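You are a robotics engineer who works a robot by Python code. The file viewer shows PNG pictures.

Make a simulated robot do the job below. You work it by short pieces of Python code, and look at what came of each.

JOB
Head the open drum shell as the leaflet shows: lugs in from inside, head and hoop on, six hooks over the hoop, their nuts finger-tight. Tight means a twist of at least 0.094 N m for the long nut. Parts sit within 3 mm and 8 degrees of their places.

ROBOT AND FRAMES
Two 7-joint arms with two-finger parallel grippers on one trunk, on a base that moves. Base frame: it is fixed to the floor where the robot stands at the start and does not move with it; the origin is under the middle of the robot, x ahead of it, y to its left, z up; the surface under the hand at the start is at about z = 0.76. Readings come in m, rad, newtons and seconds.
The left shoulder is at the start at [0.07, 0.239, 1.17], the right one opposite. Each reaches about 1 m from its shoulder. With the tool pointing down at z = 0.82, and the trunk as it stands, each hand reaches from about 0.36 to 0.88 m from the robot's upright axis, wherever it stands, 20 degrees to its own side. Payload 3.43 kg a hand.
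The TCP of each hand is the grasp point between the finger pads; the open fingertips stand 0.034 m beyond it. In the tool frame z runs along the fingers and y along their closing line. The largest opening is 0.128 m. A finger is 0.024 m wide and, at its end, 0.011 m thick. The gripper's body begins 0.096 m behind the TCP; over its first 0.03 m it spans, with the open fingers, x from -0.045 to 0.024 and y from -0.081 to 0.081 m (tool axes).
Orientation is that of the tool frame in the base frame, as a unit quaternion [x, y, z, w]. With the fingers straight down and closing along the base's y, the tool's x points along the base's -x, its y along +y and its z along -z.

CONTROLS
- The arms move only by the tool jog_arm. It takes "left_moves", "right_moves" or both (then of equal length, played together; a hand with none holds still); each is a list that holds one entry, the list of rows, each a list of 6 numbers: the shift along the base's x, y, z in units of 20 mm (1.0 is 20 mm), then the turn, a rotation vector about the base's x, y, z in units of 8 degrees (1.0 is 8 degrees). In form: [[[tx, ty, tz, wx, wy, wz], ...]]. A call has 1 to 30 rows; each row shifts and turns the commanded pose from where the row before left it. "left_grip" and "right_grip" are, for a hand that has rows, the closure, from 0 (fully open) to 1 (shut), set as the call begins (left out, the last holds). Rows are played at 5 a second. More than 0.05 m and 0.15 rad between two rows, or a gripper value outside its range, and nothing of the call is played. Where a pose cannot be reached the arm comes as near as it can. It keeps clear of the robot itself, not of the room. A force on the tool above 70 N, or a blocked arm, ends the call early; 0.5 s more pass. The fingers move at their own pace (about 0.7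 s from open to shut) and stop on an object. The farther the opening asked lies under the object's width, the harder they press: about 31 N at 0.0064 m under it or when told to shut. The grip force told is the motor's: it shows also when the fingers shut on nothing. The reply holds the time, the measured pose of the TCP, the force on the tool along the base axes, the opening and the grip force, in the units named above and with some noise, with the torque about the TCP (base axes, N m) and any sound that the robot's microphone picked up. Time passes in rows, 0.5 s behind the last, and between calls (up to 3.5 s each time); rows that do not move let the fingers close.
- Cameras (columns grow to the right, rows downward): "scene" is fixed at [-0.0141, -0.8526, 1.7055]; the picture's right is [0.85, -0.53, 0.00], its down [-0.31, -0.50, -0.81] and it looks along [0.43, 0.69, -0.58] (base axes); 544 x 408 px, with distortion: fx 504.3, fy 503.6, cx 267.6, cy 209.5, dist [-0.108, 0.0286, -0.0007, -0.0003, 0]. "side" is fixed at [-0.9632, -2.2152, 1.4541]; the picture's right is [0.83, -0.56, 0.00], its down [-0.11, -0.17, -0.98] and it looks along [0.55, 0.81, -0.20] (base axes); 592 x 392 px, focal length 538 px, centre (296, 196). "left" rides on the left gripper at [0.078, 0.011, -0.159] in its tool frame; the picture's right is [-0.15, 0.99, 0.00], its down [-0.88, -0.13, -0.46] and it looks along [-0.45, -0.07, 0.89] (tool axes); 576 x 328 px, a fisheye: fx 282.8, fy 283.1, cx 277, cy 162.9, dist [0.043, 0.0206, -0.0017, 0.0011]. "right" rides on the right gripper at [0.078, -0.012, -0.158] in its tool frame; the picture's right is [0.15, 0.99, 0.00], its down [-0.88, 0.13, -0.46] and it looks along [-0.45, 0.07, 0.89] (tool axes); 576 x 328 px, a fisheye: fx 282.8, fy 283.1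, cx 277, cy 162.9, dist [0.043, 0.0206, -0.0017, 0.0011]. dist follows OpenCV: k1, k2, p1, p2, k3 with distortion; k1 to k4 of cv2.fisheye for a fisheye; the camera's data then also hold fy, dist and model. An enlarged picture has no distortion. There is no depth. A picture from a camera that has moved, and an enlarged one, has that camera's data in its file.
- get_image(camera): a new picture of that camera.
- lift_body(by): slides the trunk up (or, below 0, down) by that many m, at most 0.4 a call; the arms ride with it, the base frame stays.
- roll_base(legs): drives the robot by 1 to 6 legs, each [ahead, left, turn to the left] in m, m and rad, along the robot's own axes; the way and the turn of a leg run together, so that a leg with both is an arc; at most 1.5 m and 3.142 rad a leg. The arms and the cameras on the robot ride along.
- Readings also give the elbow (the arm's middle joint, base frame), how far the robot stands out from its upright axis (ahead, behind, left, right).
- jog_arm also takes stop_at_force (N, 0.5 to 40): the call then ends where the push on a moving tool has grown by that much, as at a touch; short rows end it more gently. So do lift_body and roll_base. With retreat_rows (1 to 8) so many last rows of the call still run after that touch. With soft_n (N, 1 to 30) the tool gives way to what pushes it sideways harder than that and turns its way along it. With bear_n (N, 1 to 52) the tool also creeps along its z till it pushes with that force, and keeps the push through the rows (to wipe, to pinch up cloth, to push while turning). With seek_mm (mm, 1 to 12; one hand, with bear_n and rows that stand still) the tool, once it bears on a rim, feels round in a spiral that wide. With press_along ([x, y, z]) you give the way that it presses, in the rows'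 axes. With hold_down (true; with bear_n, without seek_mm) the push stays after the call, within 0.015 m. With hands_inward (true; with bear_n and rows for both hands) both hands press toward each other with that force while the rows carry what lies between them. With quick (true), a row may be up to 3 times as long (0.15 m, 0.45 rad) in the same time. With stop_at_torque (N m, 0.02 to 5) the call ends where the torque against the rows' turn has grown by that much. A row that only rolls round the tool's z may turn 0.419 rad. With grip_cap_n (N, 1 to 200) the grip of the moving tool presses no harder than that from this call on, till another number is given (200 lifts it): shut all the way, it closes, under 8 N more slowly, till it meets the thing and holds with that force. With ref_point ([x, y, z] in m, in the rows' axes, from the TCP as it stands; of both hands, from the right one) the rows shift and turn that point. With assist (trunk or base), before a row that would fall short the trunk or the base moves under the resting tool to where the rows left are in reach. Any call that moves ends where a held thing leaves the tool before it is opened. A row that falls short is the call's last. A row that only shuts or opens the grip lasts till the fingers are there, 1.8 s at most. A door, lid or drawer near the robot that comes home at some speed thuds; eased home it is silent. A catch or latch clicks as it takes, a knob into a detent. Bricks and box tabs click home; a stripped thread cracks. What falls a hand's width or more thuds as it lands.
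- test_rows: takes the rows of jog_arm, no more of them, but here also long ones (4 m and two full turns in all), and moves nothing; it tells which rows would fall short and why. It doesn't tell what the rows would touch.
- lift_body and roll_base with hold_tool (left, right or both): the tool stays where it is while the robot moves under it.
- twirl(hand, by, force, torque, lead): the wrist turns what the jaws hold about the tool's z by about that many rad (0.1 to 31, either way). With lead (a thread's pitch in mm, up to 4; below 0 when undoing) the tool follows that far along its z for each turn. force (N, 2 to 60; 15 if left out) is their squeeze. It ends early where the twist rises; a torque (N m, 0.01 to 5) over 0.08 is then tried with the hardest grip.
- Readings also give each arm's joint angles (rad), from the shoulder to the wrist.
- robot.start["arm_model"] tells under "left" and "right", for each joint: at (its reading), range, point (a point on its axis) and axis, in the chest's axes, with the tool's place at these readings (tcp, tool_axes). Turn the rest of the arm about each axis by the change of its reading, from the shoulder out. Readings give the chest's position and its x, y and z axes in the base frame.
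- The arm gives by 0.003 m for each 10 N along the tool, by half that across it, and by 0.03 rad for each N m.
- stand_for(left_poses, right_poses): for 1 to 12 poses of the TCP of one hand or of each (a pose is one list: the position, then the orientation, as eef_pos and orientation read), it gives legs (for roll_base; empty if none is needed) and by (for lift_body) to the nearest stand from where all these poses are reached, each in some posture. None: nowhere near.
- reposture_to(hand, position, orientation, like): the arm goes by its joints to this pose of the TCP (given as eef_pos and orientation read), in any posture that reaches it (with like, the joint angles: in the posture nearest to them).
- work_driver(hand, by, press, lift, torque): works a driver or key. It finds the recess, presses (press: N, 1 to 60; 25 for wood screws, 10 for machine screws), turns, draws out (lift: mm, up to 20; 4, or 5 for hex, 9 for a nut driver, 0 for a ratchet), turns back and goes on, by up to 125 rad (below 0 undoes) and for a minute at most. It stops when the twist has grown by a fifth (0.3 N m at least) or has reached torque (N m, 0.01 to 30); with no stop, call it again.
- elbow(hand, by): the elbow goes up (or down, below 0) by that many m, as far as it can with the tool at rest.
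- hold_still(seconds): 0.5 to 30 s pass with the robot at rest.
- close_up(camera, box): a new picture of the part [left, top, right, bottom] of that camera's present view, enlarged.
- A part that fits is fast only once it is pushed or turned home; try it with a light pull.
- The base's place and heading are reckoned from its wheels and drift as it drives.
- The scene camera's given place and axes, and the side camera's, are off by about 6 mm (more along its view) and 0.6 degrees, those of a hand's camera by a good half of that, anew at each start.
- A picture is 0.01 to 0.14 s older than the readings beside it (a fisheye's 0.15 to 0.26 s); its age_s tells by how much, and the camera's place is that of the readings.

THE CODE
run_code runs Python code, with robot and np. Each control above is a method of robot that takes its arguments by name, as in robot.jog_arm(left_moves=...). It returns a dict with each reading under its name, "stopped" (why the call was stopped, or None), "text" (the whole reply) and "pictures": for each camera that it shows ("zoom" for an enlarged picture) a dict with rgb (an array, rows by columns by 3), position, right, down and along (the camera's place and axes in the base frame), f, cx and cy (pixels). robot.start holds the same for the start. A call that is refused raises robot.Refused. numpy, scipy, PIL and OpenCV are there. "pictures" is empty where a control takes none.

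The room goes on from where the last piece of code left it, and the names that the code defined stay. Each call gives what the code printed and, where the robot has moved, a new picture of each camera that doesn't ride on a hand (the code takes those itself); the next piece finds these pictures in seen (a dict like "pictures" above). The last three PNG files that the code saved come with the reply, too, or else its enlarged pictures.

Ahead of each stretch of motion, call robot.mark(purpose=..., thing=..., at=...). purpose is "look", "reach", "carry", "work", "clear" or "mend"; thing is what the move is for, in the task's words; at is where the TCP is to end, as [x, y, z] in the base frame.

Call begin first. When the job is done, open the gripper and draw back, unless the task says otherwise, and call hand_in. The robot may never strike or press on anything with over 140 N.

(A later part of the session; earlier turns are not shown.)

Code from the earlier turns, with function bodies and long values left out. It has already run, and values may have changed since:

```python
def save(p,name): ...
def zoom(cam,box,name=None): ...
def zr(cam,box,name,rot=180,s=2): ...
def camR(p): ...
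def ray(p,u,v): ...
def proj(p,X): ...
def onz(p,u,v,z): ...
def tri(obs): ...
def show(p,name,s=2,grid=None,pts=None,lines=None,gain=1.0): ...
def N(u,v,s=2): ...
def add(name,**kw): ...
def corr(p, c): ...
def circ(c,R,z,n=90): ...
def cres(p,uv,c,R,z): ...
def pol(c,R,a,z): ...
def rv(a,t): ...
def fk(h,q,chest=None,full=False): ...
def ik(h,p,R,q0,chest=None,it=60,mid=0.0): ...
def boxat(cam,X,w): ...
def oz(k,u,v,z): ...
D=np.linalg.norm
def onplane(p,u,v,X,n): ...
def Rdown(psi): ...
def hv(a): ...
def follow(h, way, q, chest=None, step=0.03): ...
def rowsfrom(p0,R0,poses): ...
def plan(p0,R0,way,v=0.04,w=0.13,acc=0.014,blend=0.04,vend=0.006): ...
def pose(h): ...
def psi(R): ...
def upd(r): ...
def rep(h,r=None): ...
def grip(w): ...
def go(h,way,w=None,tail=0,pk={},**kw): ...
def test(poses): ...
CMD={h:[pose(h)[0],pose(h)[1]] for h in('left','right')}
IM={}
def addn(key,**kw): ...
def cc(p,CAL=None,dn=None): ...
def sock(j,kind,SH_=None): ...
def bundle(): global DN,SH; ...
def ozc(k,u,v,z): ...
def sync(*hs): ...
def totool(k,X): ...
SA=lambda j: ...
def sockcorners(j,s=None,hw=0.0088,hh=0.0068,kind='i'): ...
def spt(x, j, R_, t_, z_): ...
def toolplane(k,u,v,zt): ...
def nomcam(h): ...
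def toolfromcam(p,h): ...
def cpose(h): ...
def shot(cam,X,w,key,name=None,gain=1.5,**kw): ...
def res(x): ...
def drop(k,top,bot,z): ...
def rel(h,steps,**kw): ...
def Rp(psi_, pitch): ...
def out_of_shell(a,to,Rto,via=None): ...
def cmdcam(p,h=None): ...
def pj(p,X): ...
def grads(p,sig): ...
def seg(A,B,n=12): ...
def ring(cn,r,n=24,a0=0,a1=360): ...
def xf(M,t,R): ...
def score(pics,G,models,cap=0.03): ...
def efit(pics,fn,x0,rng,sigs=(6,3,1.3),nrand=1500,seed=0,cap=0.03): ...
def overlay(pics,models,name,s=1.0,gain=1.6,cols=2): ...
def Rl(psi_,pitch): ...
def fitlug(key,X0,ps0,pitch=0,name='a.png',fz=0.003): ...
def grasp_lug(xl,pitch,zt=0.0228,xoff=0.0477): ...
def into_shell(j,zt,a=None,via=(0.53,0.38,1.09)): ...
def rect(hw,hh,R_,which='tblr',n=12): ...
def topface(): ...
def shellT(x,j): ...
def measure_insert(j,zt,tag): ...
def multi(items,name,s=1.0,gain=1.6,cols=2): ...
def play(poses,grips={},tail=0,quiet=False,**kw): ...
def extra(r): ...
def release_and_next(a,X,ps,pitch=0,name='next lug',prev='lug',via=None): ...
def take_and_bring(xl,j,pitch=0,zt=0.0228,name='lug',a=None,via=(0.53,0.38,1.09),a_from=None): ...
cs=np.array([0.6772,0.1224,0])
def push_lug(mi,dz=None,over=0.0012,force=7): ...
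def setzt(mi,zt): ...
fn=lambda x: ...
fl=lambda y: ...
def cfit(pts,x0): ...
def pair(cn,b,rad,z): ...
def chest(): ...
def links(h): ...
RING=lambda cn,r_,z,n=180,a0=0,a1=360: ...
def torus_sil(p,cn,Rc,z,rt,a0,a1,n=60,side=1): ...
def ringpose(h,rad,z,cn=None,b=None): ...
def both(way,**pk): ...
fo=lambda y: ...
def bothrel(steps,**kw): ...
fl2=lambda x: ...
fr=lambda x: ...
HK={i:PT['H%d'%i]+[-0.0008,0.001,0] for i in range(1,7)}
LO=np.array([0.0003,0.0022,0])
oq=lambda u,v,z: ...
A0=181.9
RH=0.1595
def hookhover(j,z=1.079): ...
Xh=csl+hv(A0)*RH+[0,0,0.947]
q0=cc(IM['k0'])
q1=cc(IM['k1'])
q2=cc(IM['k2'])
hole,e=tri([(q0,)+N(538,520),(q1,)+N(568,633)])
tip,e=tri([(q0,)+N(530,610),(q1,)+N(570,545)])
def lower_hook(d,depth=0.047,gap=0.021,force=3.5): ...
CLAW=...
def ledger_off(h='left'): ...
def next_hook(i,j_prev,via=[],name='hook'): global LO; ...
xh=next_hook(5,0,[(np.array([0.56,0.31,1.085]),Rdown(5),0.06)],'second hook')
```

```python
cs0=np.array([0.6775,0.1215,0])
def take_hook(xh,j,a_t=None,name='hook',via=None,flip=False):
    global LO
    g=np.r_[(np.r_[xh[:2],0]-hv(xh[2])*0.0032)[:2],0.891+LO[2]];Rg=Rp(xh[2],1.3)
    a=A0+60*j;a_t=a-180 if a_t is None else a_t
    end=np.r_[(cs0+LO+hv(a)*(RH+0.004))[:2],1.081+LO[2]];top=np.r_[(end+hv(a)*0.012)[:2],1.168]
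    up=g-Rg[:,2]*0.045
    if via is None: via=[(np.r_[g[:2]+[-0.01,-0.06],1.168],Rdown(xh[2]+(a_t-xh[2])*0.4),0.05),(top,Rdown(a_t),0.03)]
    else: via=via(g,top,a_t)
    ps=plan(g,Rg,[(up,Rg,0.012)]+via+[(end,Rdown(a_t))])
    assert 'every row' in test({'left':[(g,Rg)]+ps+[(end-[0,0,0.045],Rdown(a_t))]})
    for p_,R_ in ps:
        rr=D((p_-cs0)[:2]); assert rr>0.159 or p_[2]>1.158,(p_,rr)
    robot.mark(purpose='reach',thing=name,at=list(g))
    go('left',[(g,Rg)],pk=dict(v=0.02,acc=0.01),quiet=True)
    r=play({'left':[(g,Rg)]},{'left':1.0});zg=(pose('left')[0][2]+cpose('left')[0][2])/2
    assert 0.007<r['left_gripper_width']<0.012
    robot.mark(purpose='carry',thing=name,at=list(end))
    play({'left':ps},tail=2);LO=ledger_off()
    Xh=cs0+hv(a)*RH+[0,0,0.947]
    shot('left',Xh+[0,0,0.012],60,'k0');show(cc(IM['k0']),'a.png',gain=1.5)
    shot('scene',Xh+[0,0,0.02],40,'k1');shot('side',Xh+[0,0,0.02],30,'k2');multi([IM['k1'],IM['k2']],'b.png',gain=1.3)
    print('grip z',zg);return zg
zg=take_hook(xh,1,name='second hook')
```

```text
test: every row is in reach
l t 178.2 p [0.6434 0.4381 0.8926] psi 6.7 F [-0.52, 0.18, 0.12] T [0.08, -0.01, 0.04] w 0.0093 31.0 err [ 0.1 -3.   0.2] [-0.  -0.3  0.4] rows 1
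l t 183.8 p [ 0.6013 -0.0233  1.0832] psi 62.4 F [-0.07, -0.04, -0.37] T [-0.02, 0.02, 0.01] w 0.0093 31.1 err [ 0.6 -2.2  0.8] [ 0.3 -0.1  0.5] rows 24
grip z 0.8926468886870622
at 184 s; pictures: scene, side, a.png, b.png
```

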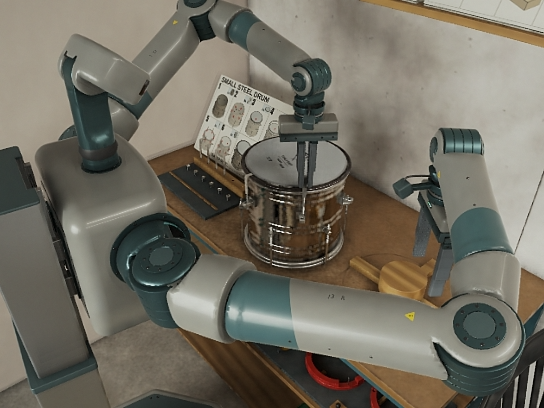

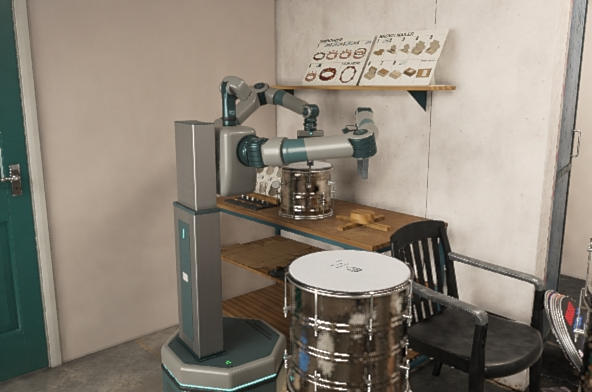

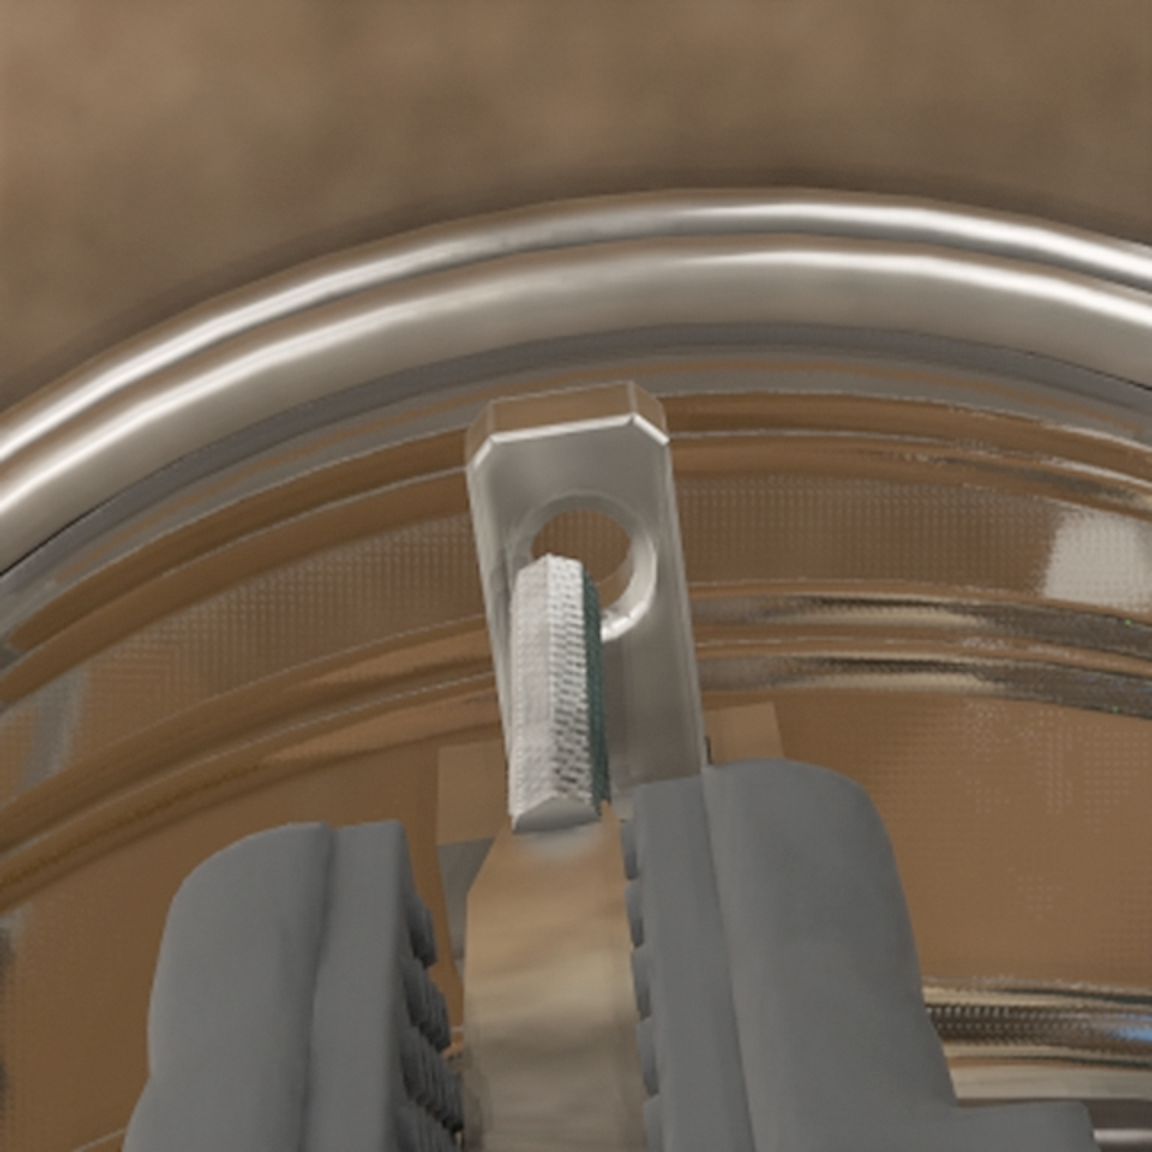

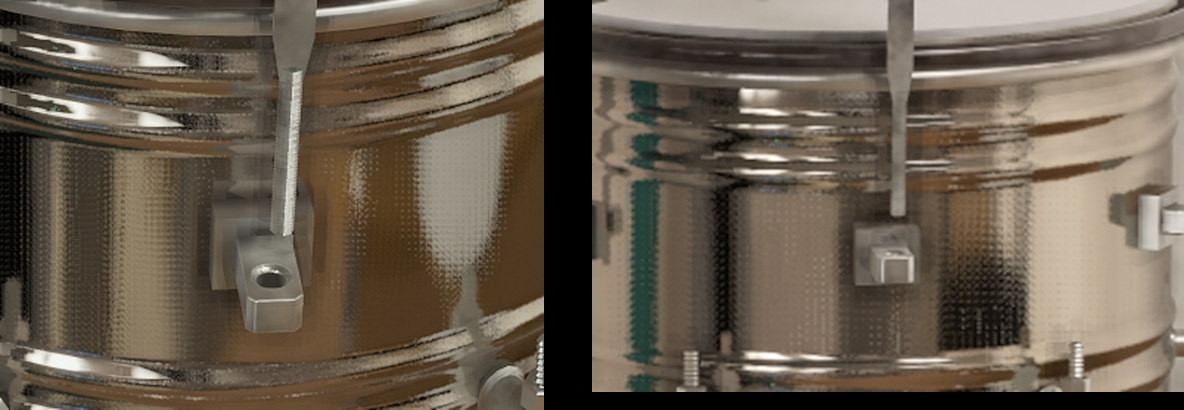

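```python
def hook_off(tipuv,holeuv,zg):
    p=IM['k0'];tz=0.121+(zg-0.8915);tip=toolplane('k0',*tipuv,tz)
    zt=(p['tcp'][2]+pose('left')[0][2])/2-0.9455
    hole=toolplane('k0',*holeuv,zt);print('tip',tip*1000,'hole',hole*1000)
    d=CMD['left'][1]@np.r_[(hole-tip)[:2],0];return d,zt-tz,hole,tip
d,gap,hole,tip=hook_off((554,595),(581,567),zg)
print(d,gap)
r=lower_hook(d,depth=gap+0.0245,gap=gap)
def look_hook(j):
    Xh=cs0+hv(A0+60*j)*RH+[0,0,0.947]
    multi([shot('left',Xh+[0,0,0.07],90,'k0'),shot('scene',Xh+[0,0,0.04],55,'k1')],'a.png',s=1.1,gain=1.3)
look_hook(1)
```

```text
tip [ -3.4484   0.8478 122.1469] hole [ -6.0224   2.6012 137.4386]
[-0.0003  0.0031  0.    ] 0.015291666024267903
l t 186.4 p [ 0.5994 -0.021   1.0507] psi 62.4 F [-0.7, 0.2, 0.4] T [0.01, -0.01, -0.02] w 0.0093 31.5 err [-1.  -3.   8.1] [ 0.2 -0.   0.5] rows 12
  >> stopped in row 10 (left hand): the force on the tool changed by as much as was asked; the commanded pose now lies on the row's line, as far along as the tool got
sank 0.03249999999999997
at 186 s; pictures: scene, side, a.png
```

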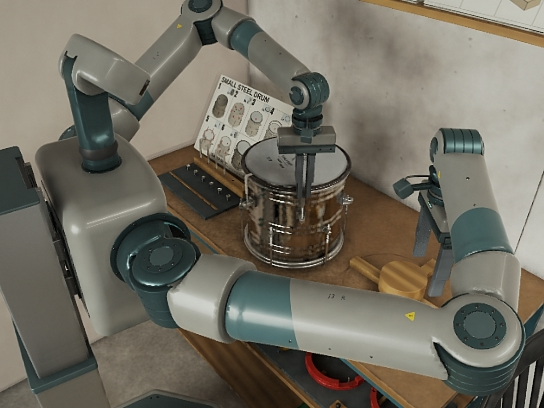

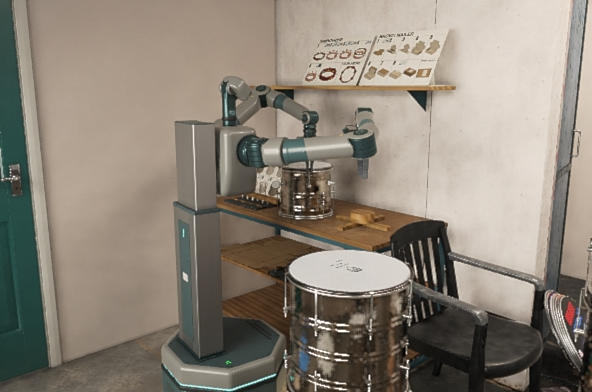

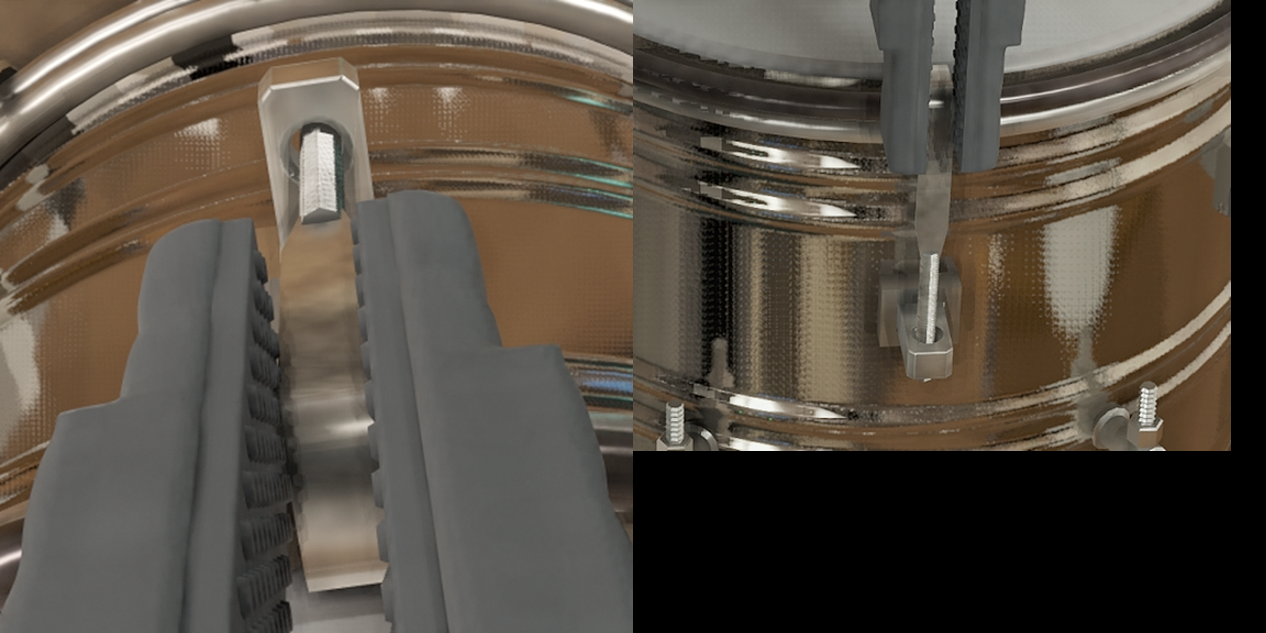

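```python
t,R=cpose('left')
shot('left',t+R@[-0.02,0,0.02],56,'k0');show(cc(IM['k0']),'a.png',gain=1.6)
multi([shot('scene',cs0+hv(242)*0.148+[0,0,1.022],24,'k1'),shot('side',cs0+hv(242)*0.148+[0,0,1.022],20,'k2')],'b.png',s=1.3,gain=1.3)
```

```text
at 186 s; pictures: a.png, b.png
```

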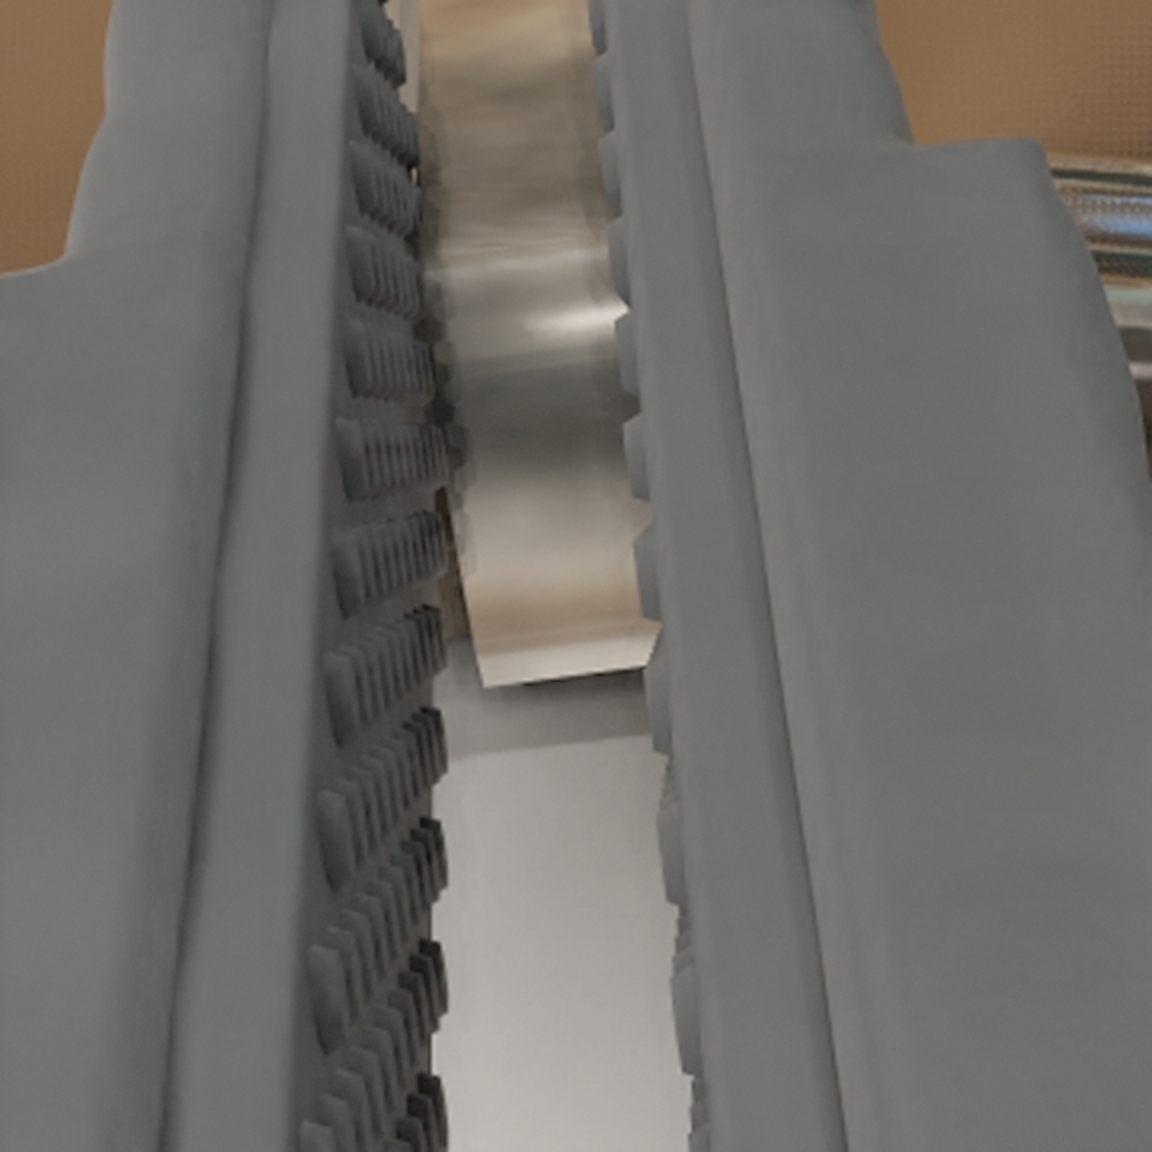

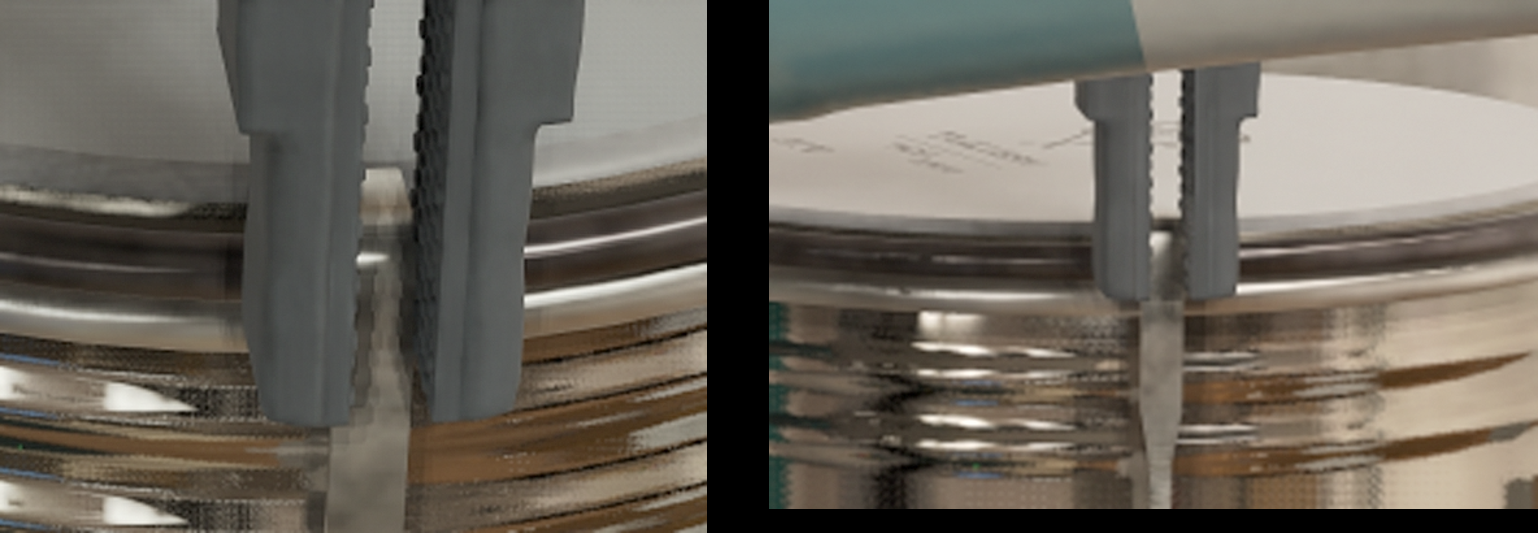

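```python
def lean_out(j,dist,down,force=3.5):
    a=A0+60*j;p0,R0=CMD['left'];ang=dist/0.087
    Rr=rv(hv(a+90),ang);piv=p0+R0@[-0.0035,0,p0[2]-0.942]
    p1=piv+Rr@(p0-piv);R1=Rr@R0;z0=pose('left')[0][2]
    r=play({'left':[((p0+p1)/2+[0,0,0.0003],rv(hv(a+90),ang/2)@R0),(p1,R1)]+[(p1-[0,0,down*f],R1) for f in(0.25,0.5,0.75,1,1)]},stop_at_force=force)
    print('sank',z0-pose('left')[0][2])
robot.mark(purpose='mend',thing='second hook',at=list(CMD['left'][0]-[0,0,0.005]))
lean_out(1,0.0023,0.0075)
t,R=cpose('left');multi([shot('left',t+R@[-0.02,0,0.02],56,'k0'),shot('side',cs0+hv(242)*0.16+[0,0,0.97],40,'k2')],'a.png',s=1.1)
```

```text
l t 188.5 p [ 0.5998 -0.0229  1.0442] psi 62.3 F [0.0, 0.6, -0.4] T [0.01, -0.01, -0.03] w 0.0093 31.1 err [ 0.8 -2.4  1.1] [ 0.3 -0.   0.4] rows 7
  >> stopped in row 7 (left hand): the force on the tool changed by as much as was asked; the commanded pose now lies on the row's line, as far along as the tool got
sank 0.00649999999999995
at 189 s; pictures: scene, side, a.png
```

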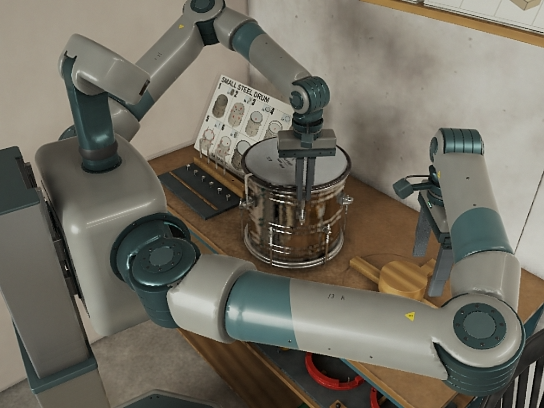

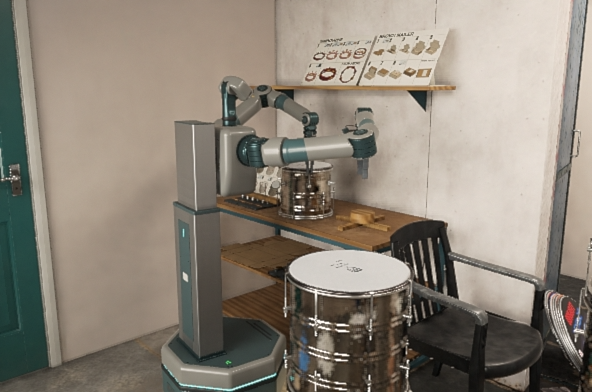

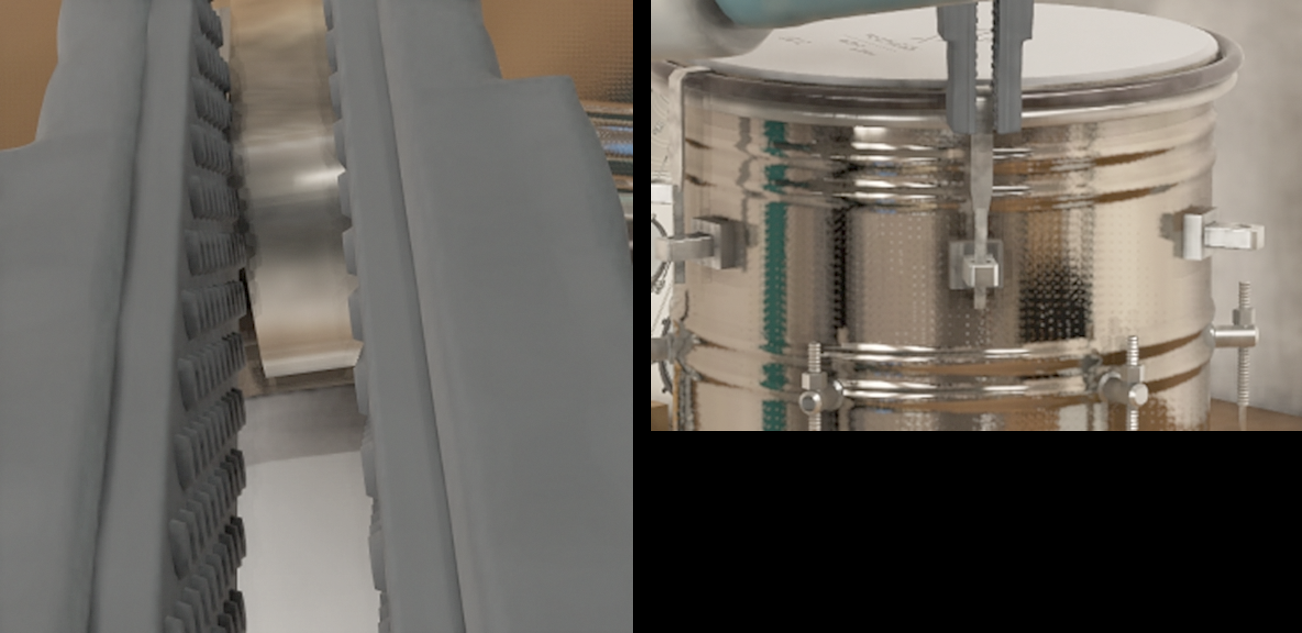

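```python
print('claw end in tool',toolplane('k0',314*2/1.1,371*2/1.1,0.0205)*1000,'head edge',toolplane('k0',305*2/1.1,390*2/1.1,1.0442-1.025)*1000)
xh=next_hook(4,1,[(np.array([0.61,0.33,1.09]),Rdown(15),0.07)],'third hook')
g=np.r_[xh[:2],0.891];a=A0+120;end=np.r_[(cs0+LO+hv(a)*0.1635)[:2],1.04]
for at_ in(121.9,-238.1):
    test({'left':plan(*CMD['left'],[(np.r_[g[:2]+[-0.01,-0.06],1.168],Rdown(7+(at_-7)*0.35),0.05),(np.r_[cs0[:2],1.168],Rdown(7+(at_-7)*0.7),0.05),(np.r_[end[:2],1.168],Rdown(at_),0.03),(end,Rdown(at_))])})
```

```text
claw end in tool [-25.5064  -0.867   20.5   ] head edge [-26.5194  -1.8224  19.2   ]
test: every row is in reach
l t 194.1 p [0.6379 0.4903 0.9364] psi 7.6 F [-0.1, -0.2, 1.0] T [0.0, 0.01, -0.05] w 0.0263 0.1 err [ 1.  -1.2  0.5] [ 0.1 -0.2  0.6] rows 20
hook [0.6395 0.4894 6.2492] 2.36 lean [ 1.3738 -1.3095] LO [-0.0012  0.0016 -0.0008]
test: every row is in reach
test: left hand would fall short: row 18, 19, 20 (row 18: joint 6, 7 at its end (1 is at the shoulder); short by 0.02 m and 0.105 rad; another posture of the arm reaches the last pose; with assist the robot looks for a place from which the rows are in reach)
at 194 s; pictures: scene, side, a.png
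```

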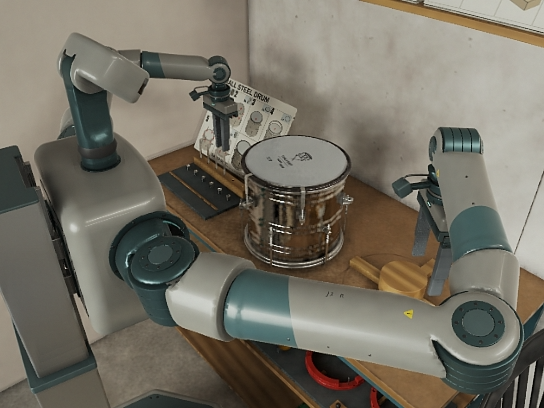

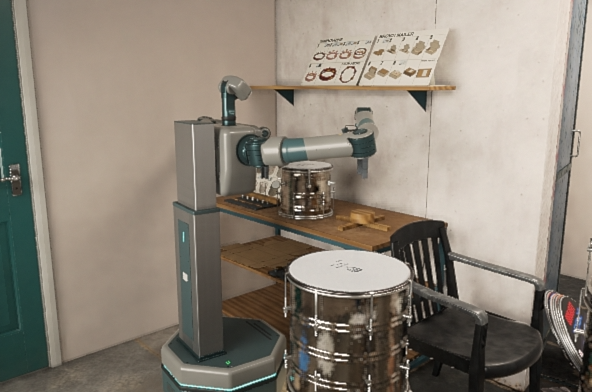

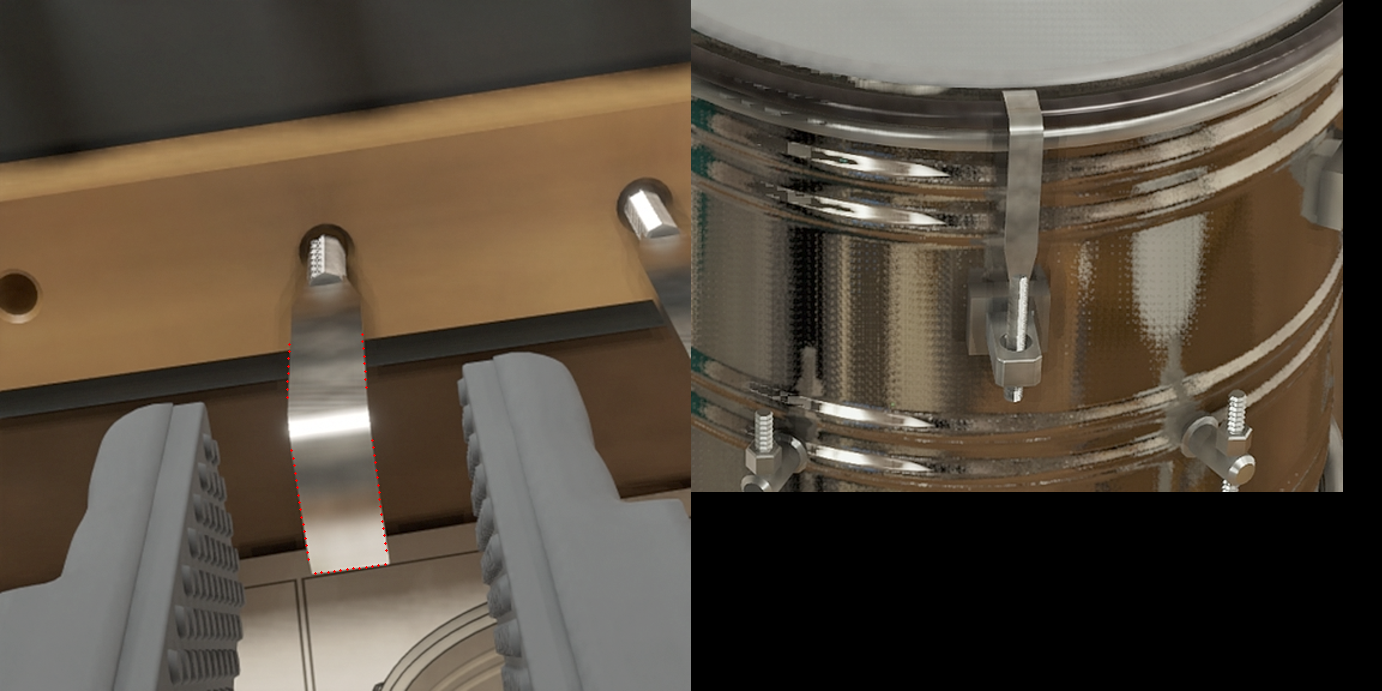

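```python
def claw_pic():
    t,R=cpose('left');shot('left',t+R@[-0.028,0,0.035],70,'k3');show(cc(IM['k3']),'c.png',s=1.5,gain=1.6)
zg=take_hook(xh,2,a_t=121.9,name='third hook',via=lambda g,top,at_:[(np.r_[g[:2]+[-0.01,-0.06],1.168],Rdown(45),0.05),(top,Rdown(at_),0.03)])
claw_pic()
```

```text
test: every row is in reach
l t 196.1 p [0.6368 0.4876 0.8902] psi 7.0 F [-0.67, 0.74, 0.23] T [0.1, 0.05, 0.0] w 0.0091 30.5 err [ 0.4 -1.4 -0. ] [ 0.2 -0.1  0.7] rows 1
l t 201.7 p [ 0.7636 -0.0195  1.0816] psi 122.3 F [0.03, -0.26, -0.44] T [0.0, 0.02, -0.04] w 0.0091 30.7 err [ 0.9 -3.8  1.4] [0.  0.3 0.4] rows 26
grip z 0.8905907199575548
at 202 s; pictures: scene, side, a.png, b.png, c.png
```

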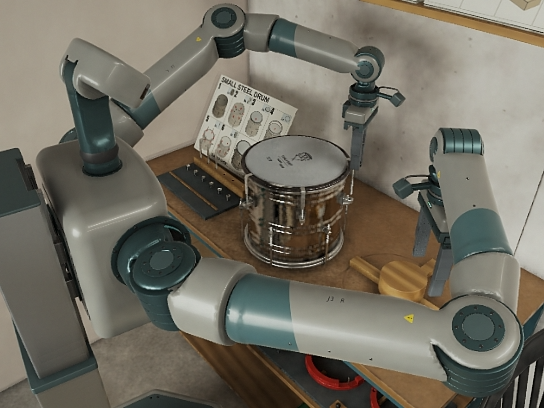

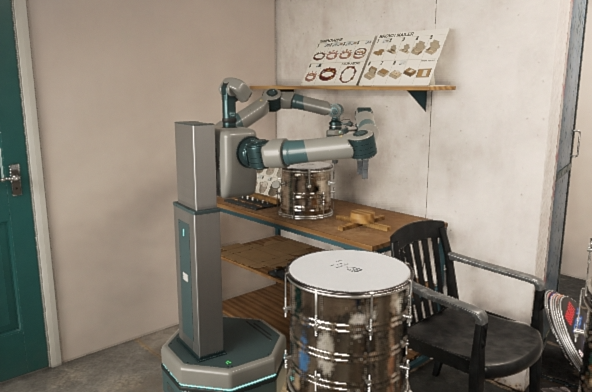

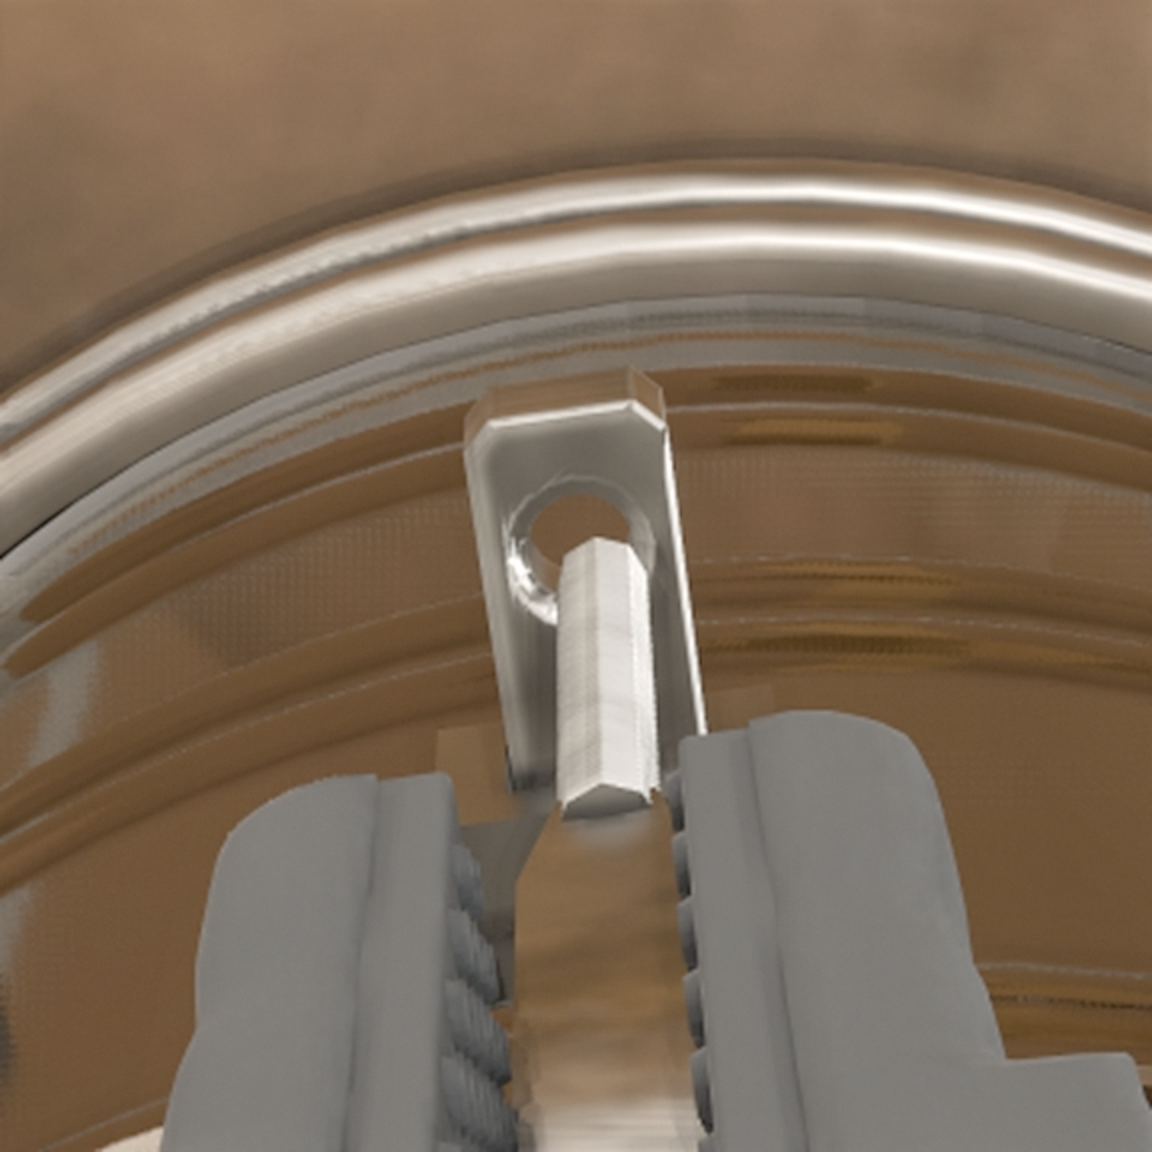

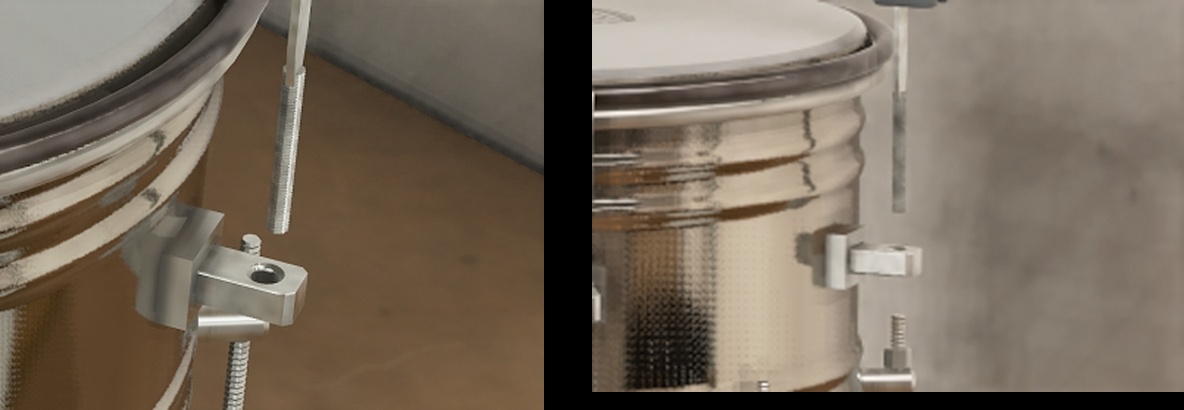

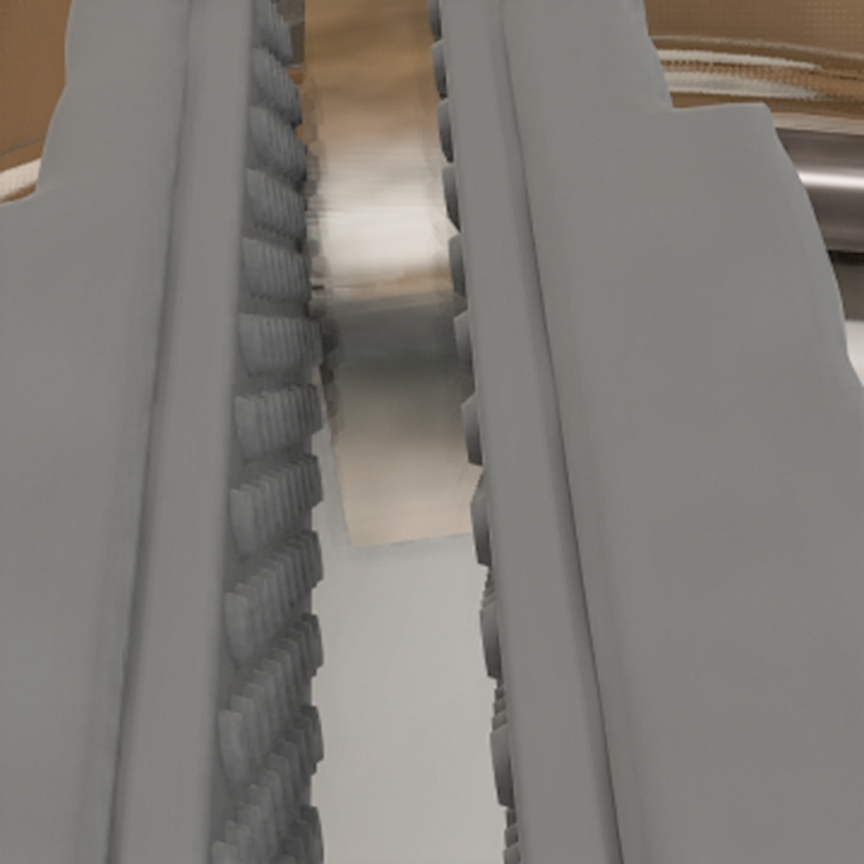

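```python
def hook_plan(tipuv,holeuv,clawuv,zg,edge=None):
    d,gap,hole,tip=hook_off(tipuv,holeuv,zg)
    cl=toolplane('k3',clawuv[0]*2/1.5,clawuv[1]*2/1.5,0.0205+(zg-0.8926));print('claw end',cl*1000,'separation',(tip[0]-cl[0])*1000)
    if edge:
        zc=hole[2]+0.9455
        for nm,uv,z in edge:
            e=toolplane('k3',uv[0]*2/1.5,uv[1]*2/1.5,zc-z);print(nm,'R',1000*np.hypot(e[0]-(hole[0]-RH),e[1]-hole[1]))
    return d,gap,tip[0]-cl[0]
d,gap,sep=hook_plan((603,578),(580,553),(415,540),zg,[('head',(855,320),1.025),('hoop in',(850,252),1.0222),('hoop out',(840,130),1.0188)])
```

```text
tip [ -4.9565   0.7203 120.0907] hole [ -7.3364  -1.0052 135.3664]
claw end [-26.8098  -1.0951  18.4907] separation 21.853305718276843
head R 136.18178195119143
hoop in R 140.36442258795998
hoop out R 148.5890345025299
at 202 s; pictures: none, as the robot has not moved
```

```python
r=lower_hook(d,depth=gap+0.0245,gap=gap)
print('expected z',1.0442+zg-0.8922)
t,R=cpose('left');multi([shot('left',t+R@[-0.02,0,0.02],56,'k0'),shot('side',cs0+hv(302)*0.16+[0,0,0.98],30,'k2')],'a.png',s=1.1)
```

```text
l t 204.7 p [ 0.7634 -0.0177  1.0436] psi 122.3 F [0.2, 0.1, 0.3] T [0.0, 0.01, 0.01] w 0.0091 30.8 err [ 0.5 -4.9  3.2] [0.1 0.4 0.4] rows 12
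  >> stopped in row 12 (left hand): the force on the tool changed by as much as was asked; the commanded pose now lies on the row's line, as far along as the tool got
sank 0.03799999999999981
expected z 1.042590719957555
at 205 s; pictures: scene, side, a.png
```

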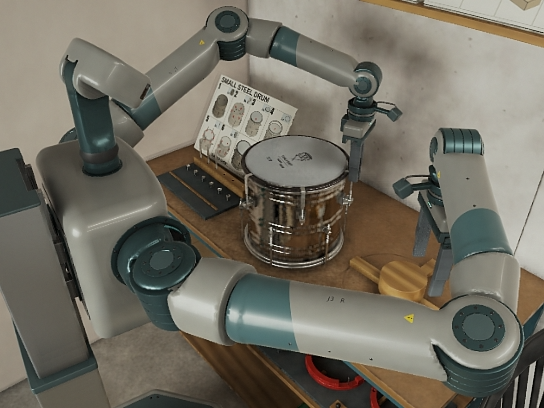

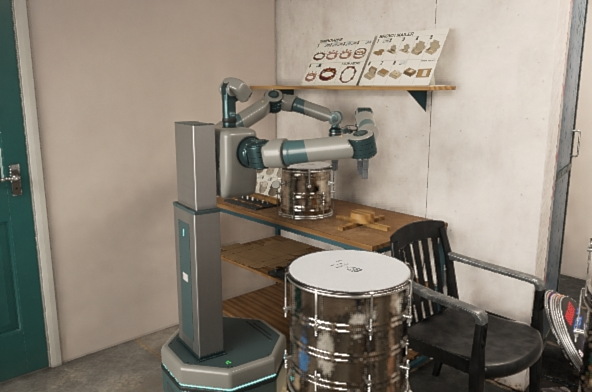

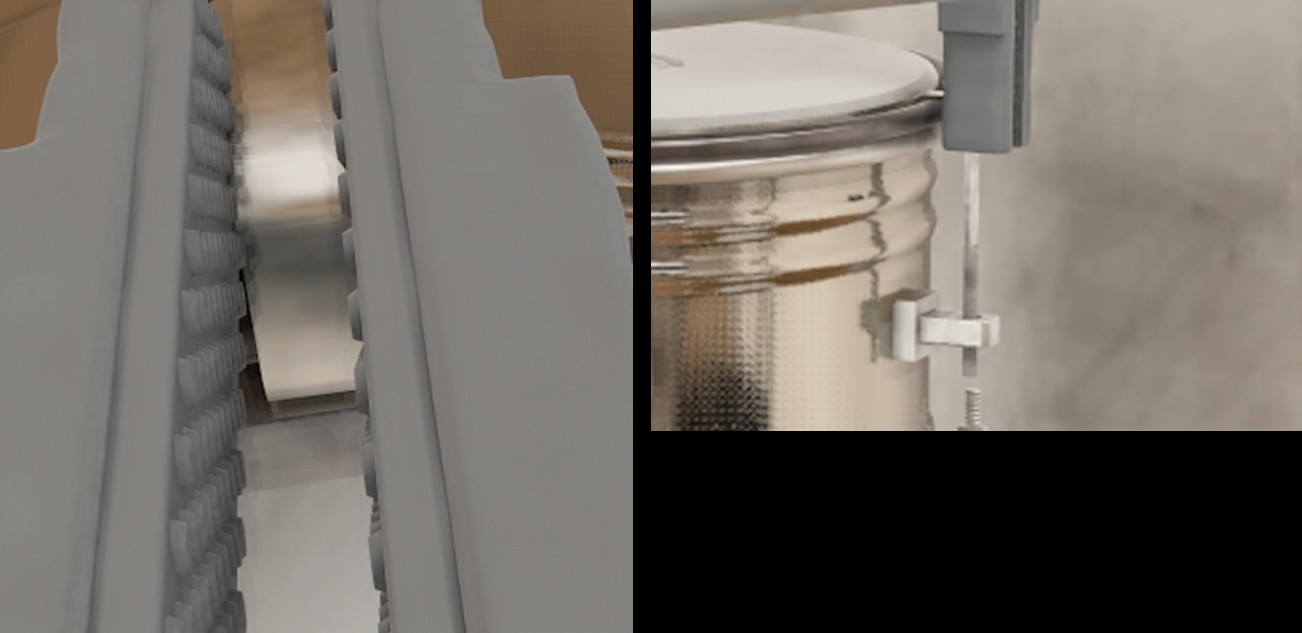

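```python
xh=next_hook(3,2,[(np.array([0.64,0.35,1.09]),Rdown(35),0.07)],'fourth hook')
```

```text
test: every row is in reach
l t 211.8 p [0.6317 0.5418 0.9348] psi 7.5 F [0.0, 0.2, 0.0] T [-0.02, 0.0, -0.02] w 0.0258 0.0 err [ 0.2 -1.6 -1.6] [-0.1 -0.2  0.5] rows 23
hook [0.6347 0.5405 5.9851] 2.04 lean [ 1.6132 -0.2292] LO [-0.0003  0.002   0.0015]
at 212 s; pictures: scene, side, a.png
```

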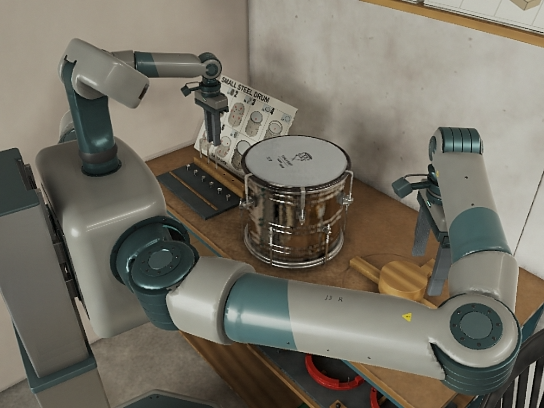

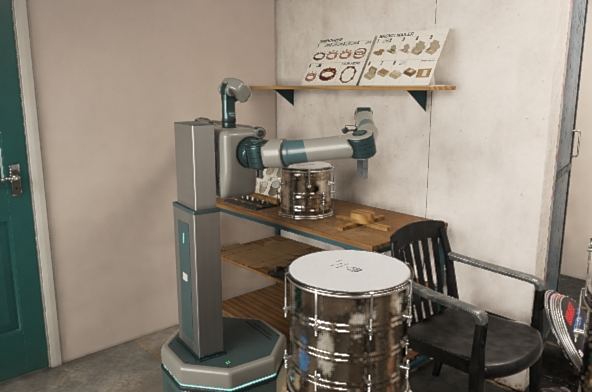

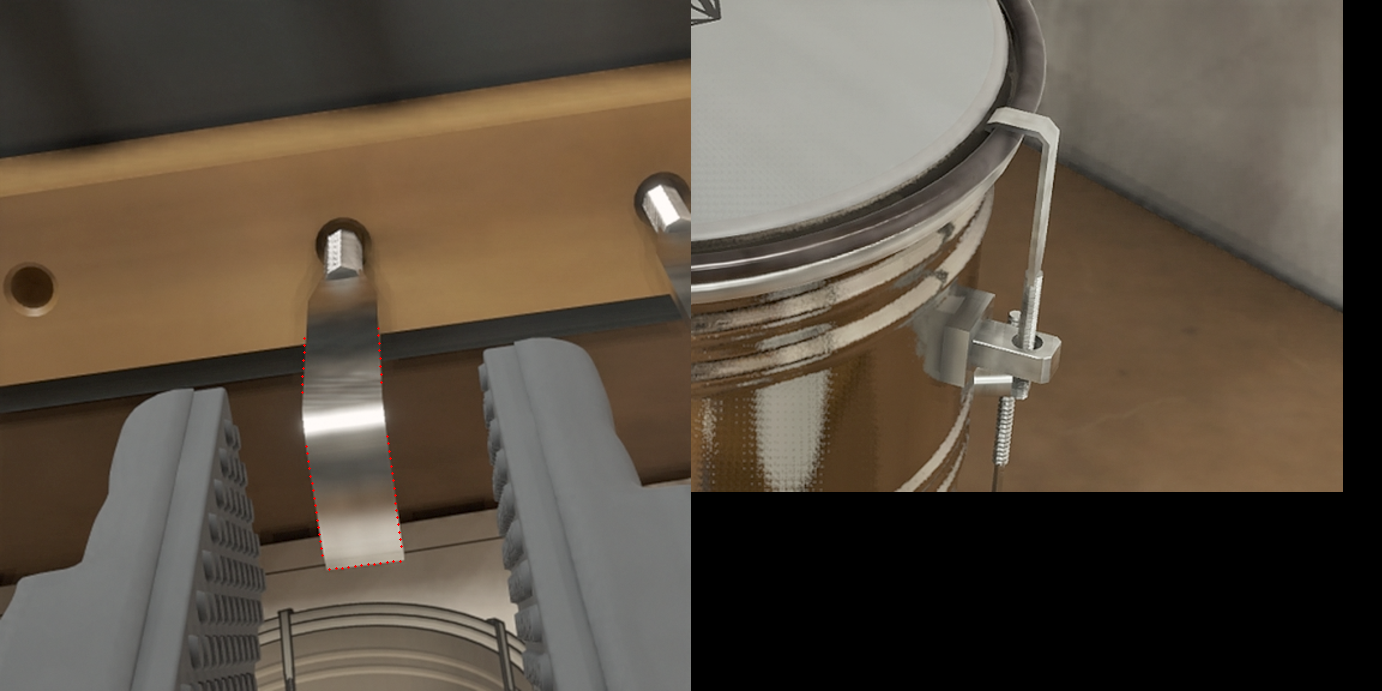

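```python
zg=take_hook(xh,3,a_t=-178.1,name='fourth hook',via=lambda g,top,at_:[(np.r_[g[:2]+[-0.005,-0.07],1.168],Rdown(-52),0.05),(top,Rdown(at_),0.03)])
claw_pic()
```

```text
test: every row is in reach
l t 213.8 p [0.6309 0.5371 0.8911] psi 6.2 F [0.2, 0.18, 0.17] T [0.06, -0.04, -0.01] w 0.0091 31.4 err [-0.6 -3.  -1.4] [-0.  -0.4  0.2] rows 1
l t 219.2 p [0.7982 0.2045 1.1665] psi -148.6 F [0.8, -0.2, -0.1] T [-0.01, 0.01, 0.0] w 0.0091 30.8 err [-42.4  75.6  84. ] [-0.   0.3 29.5] rows 32
  >> the left wrist leant on something, up to 28 N | stops so far: 1 | stopped in row 25 (left hand): the arm was blocked (hand on something outside); the commanded pose is now the measured one
grip z 0.8912329937008162
at 219 s; pictures: scene, side, a.png, b.png, c.png
```

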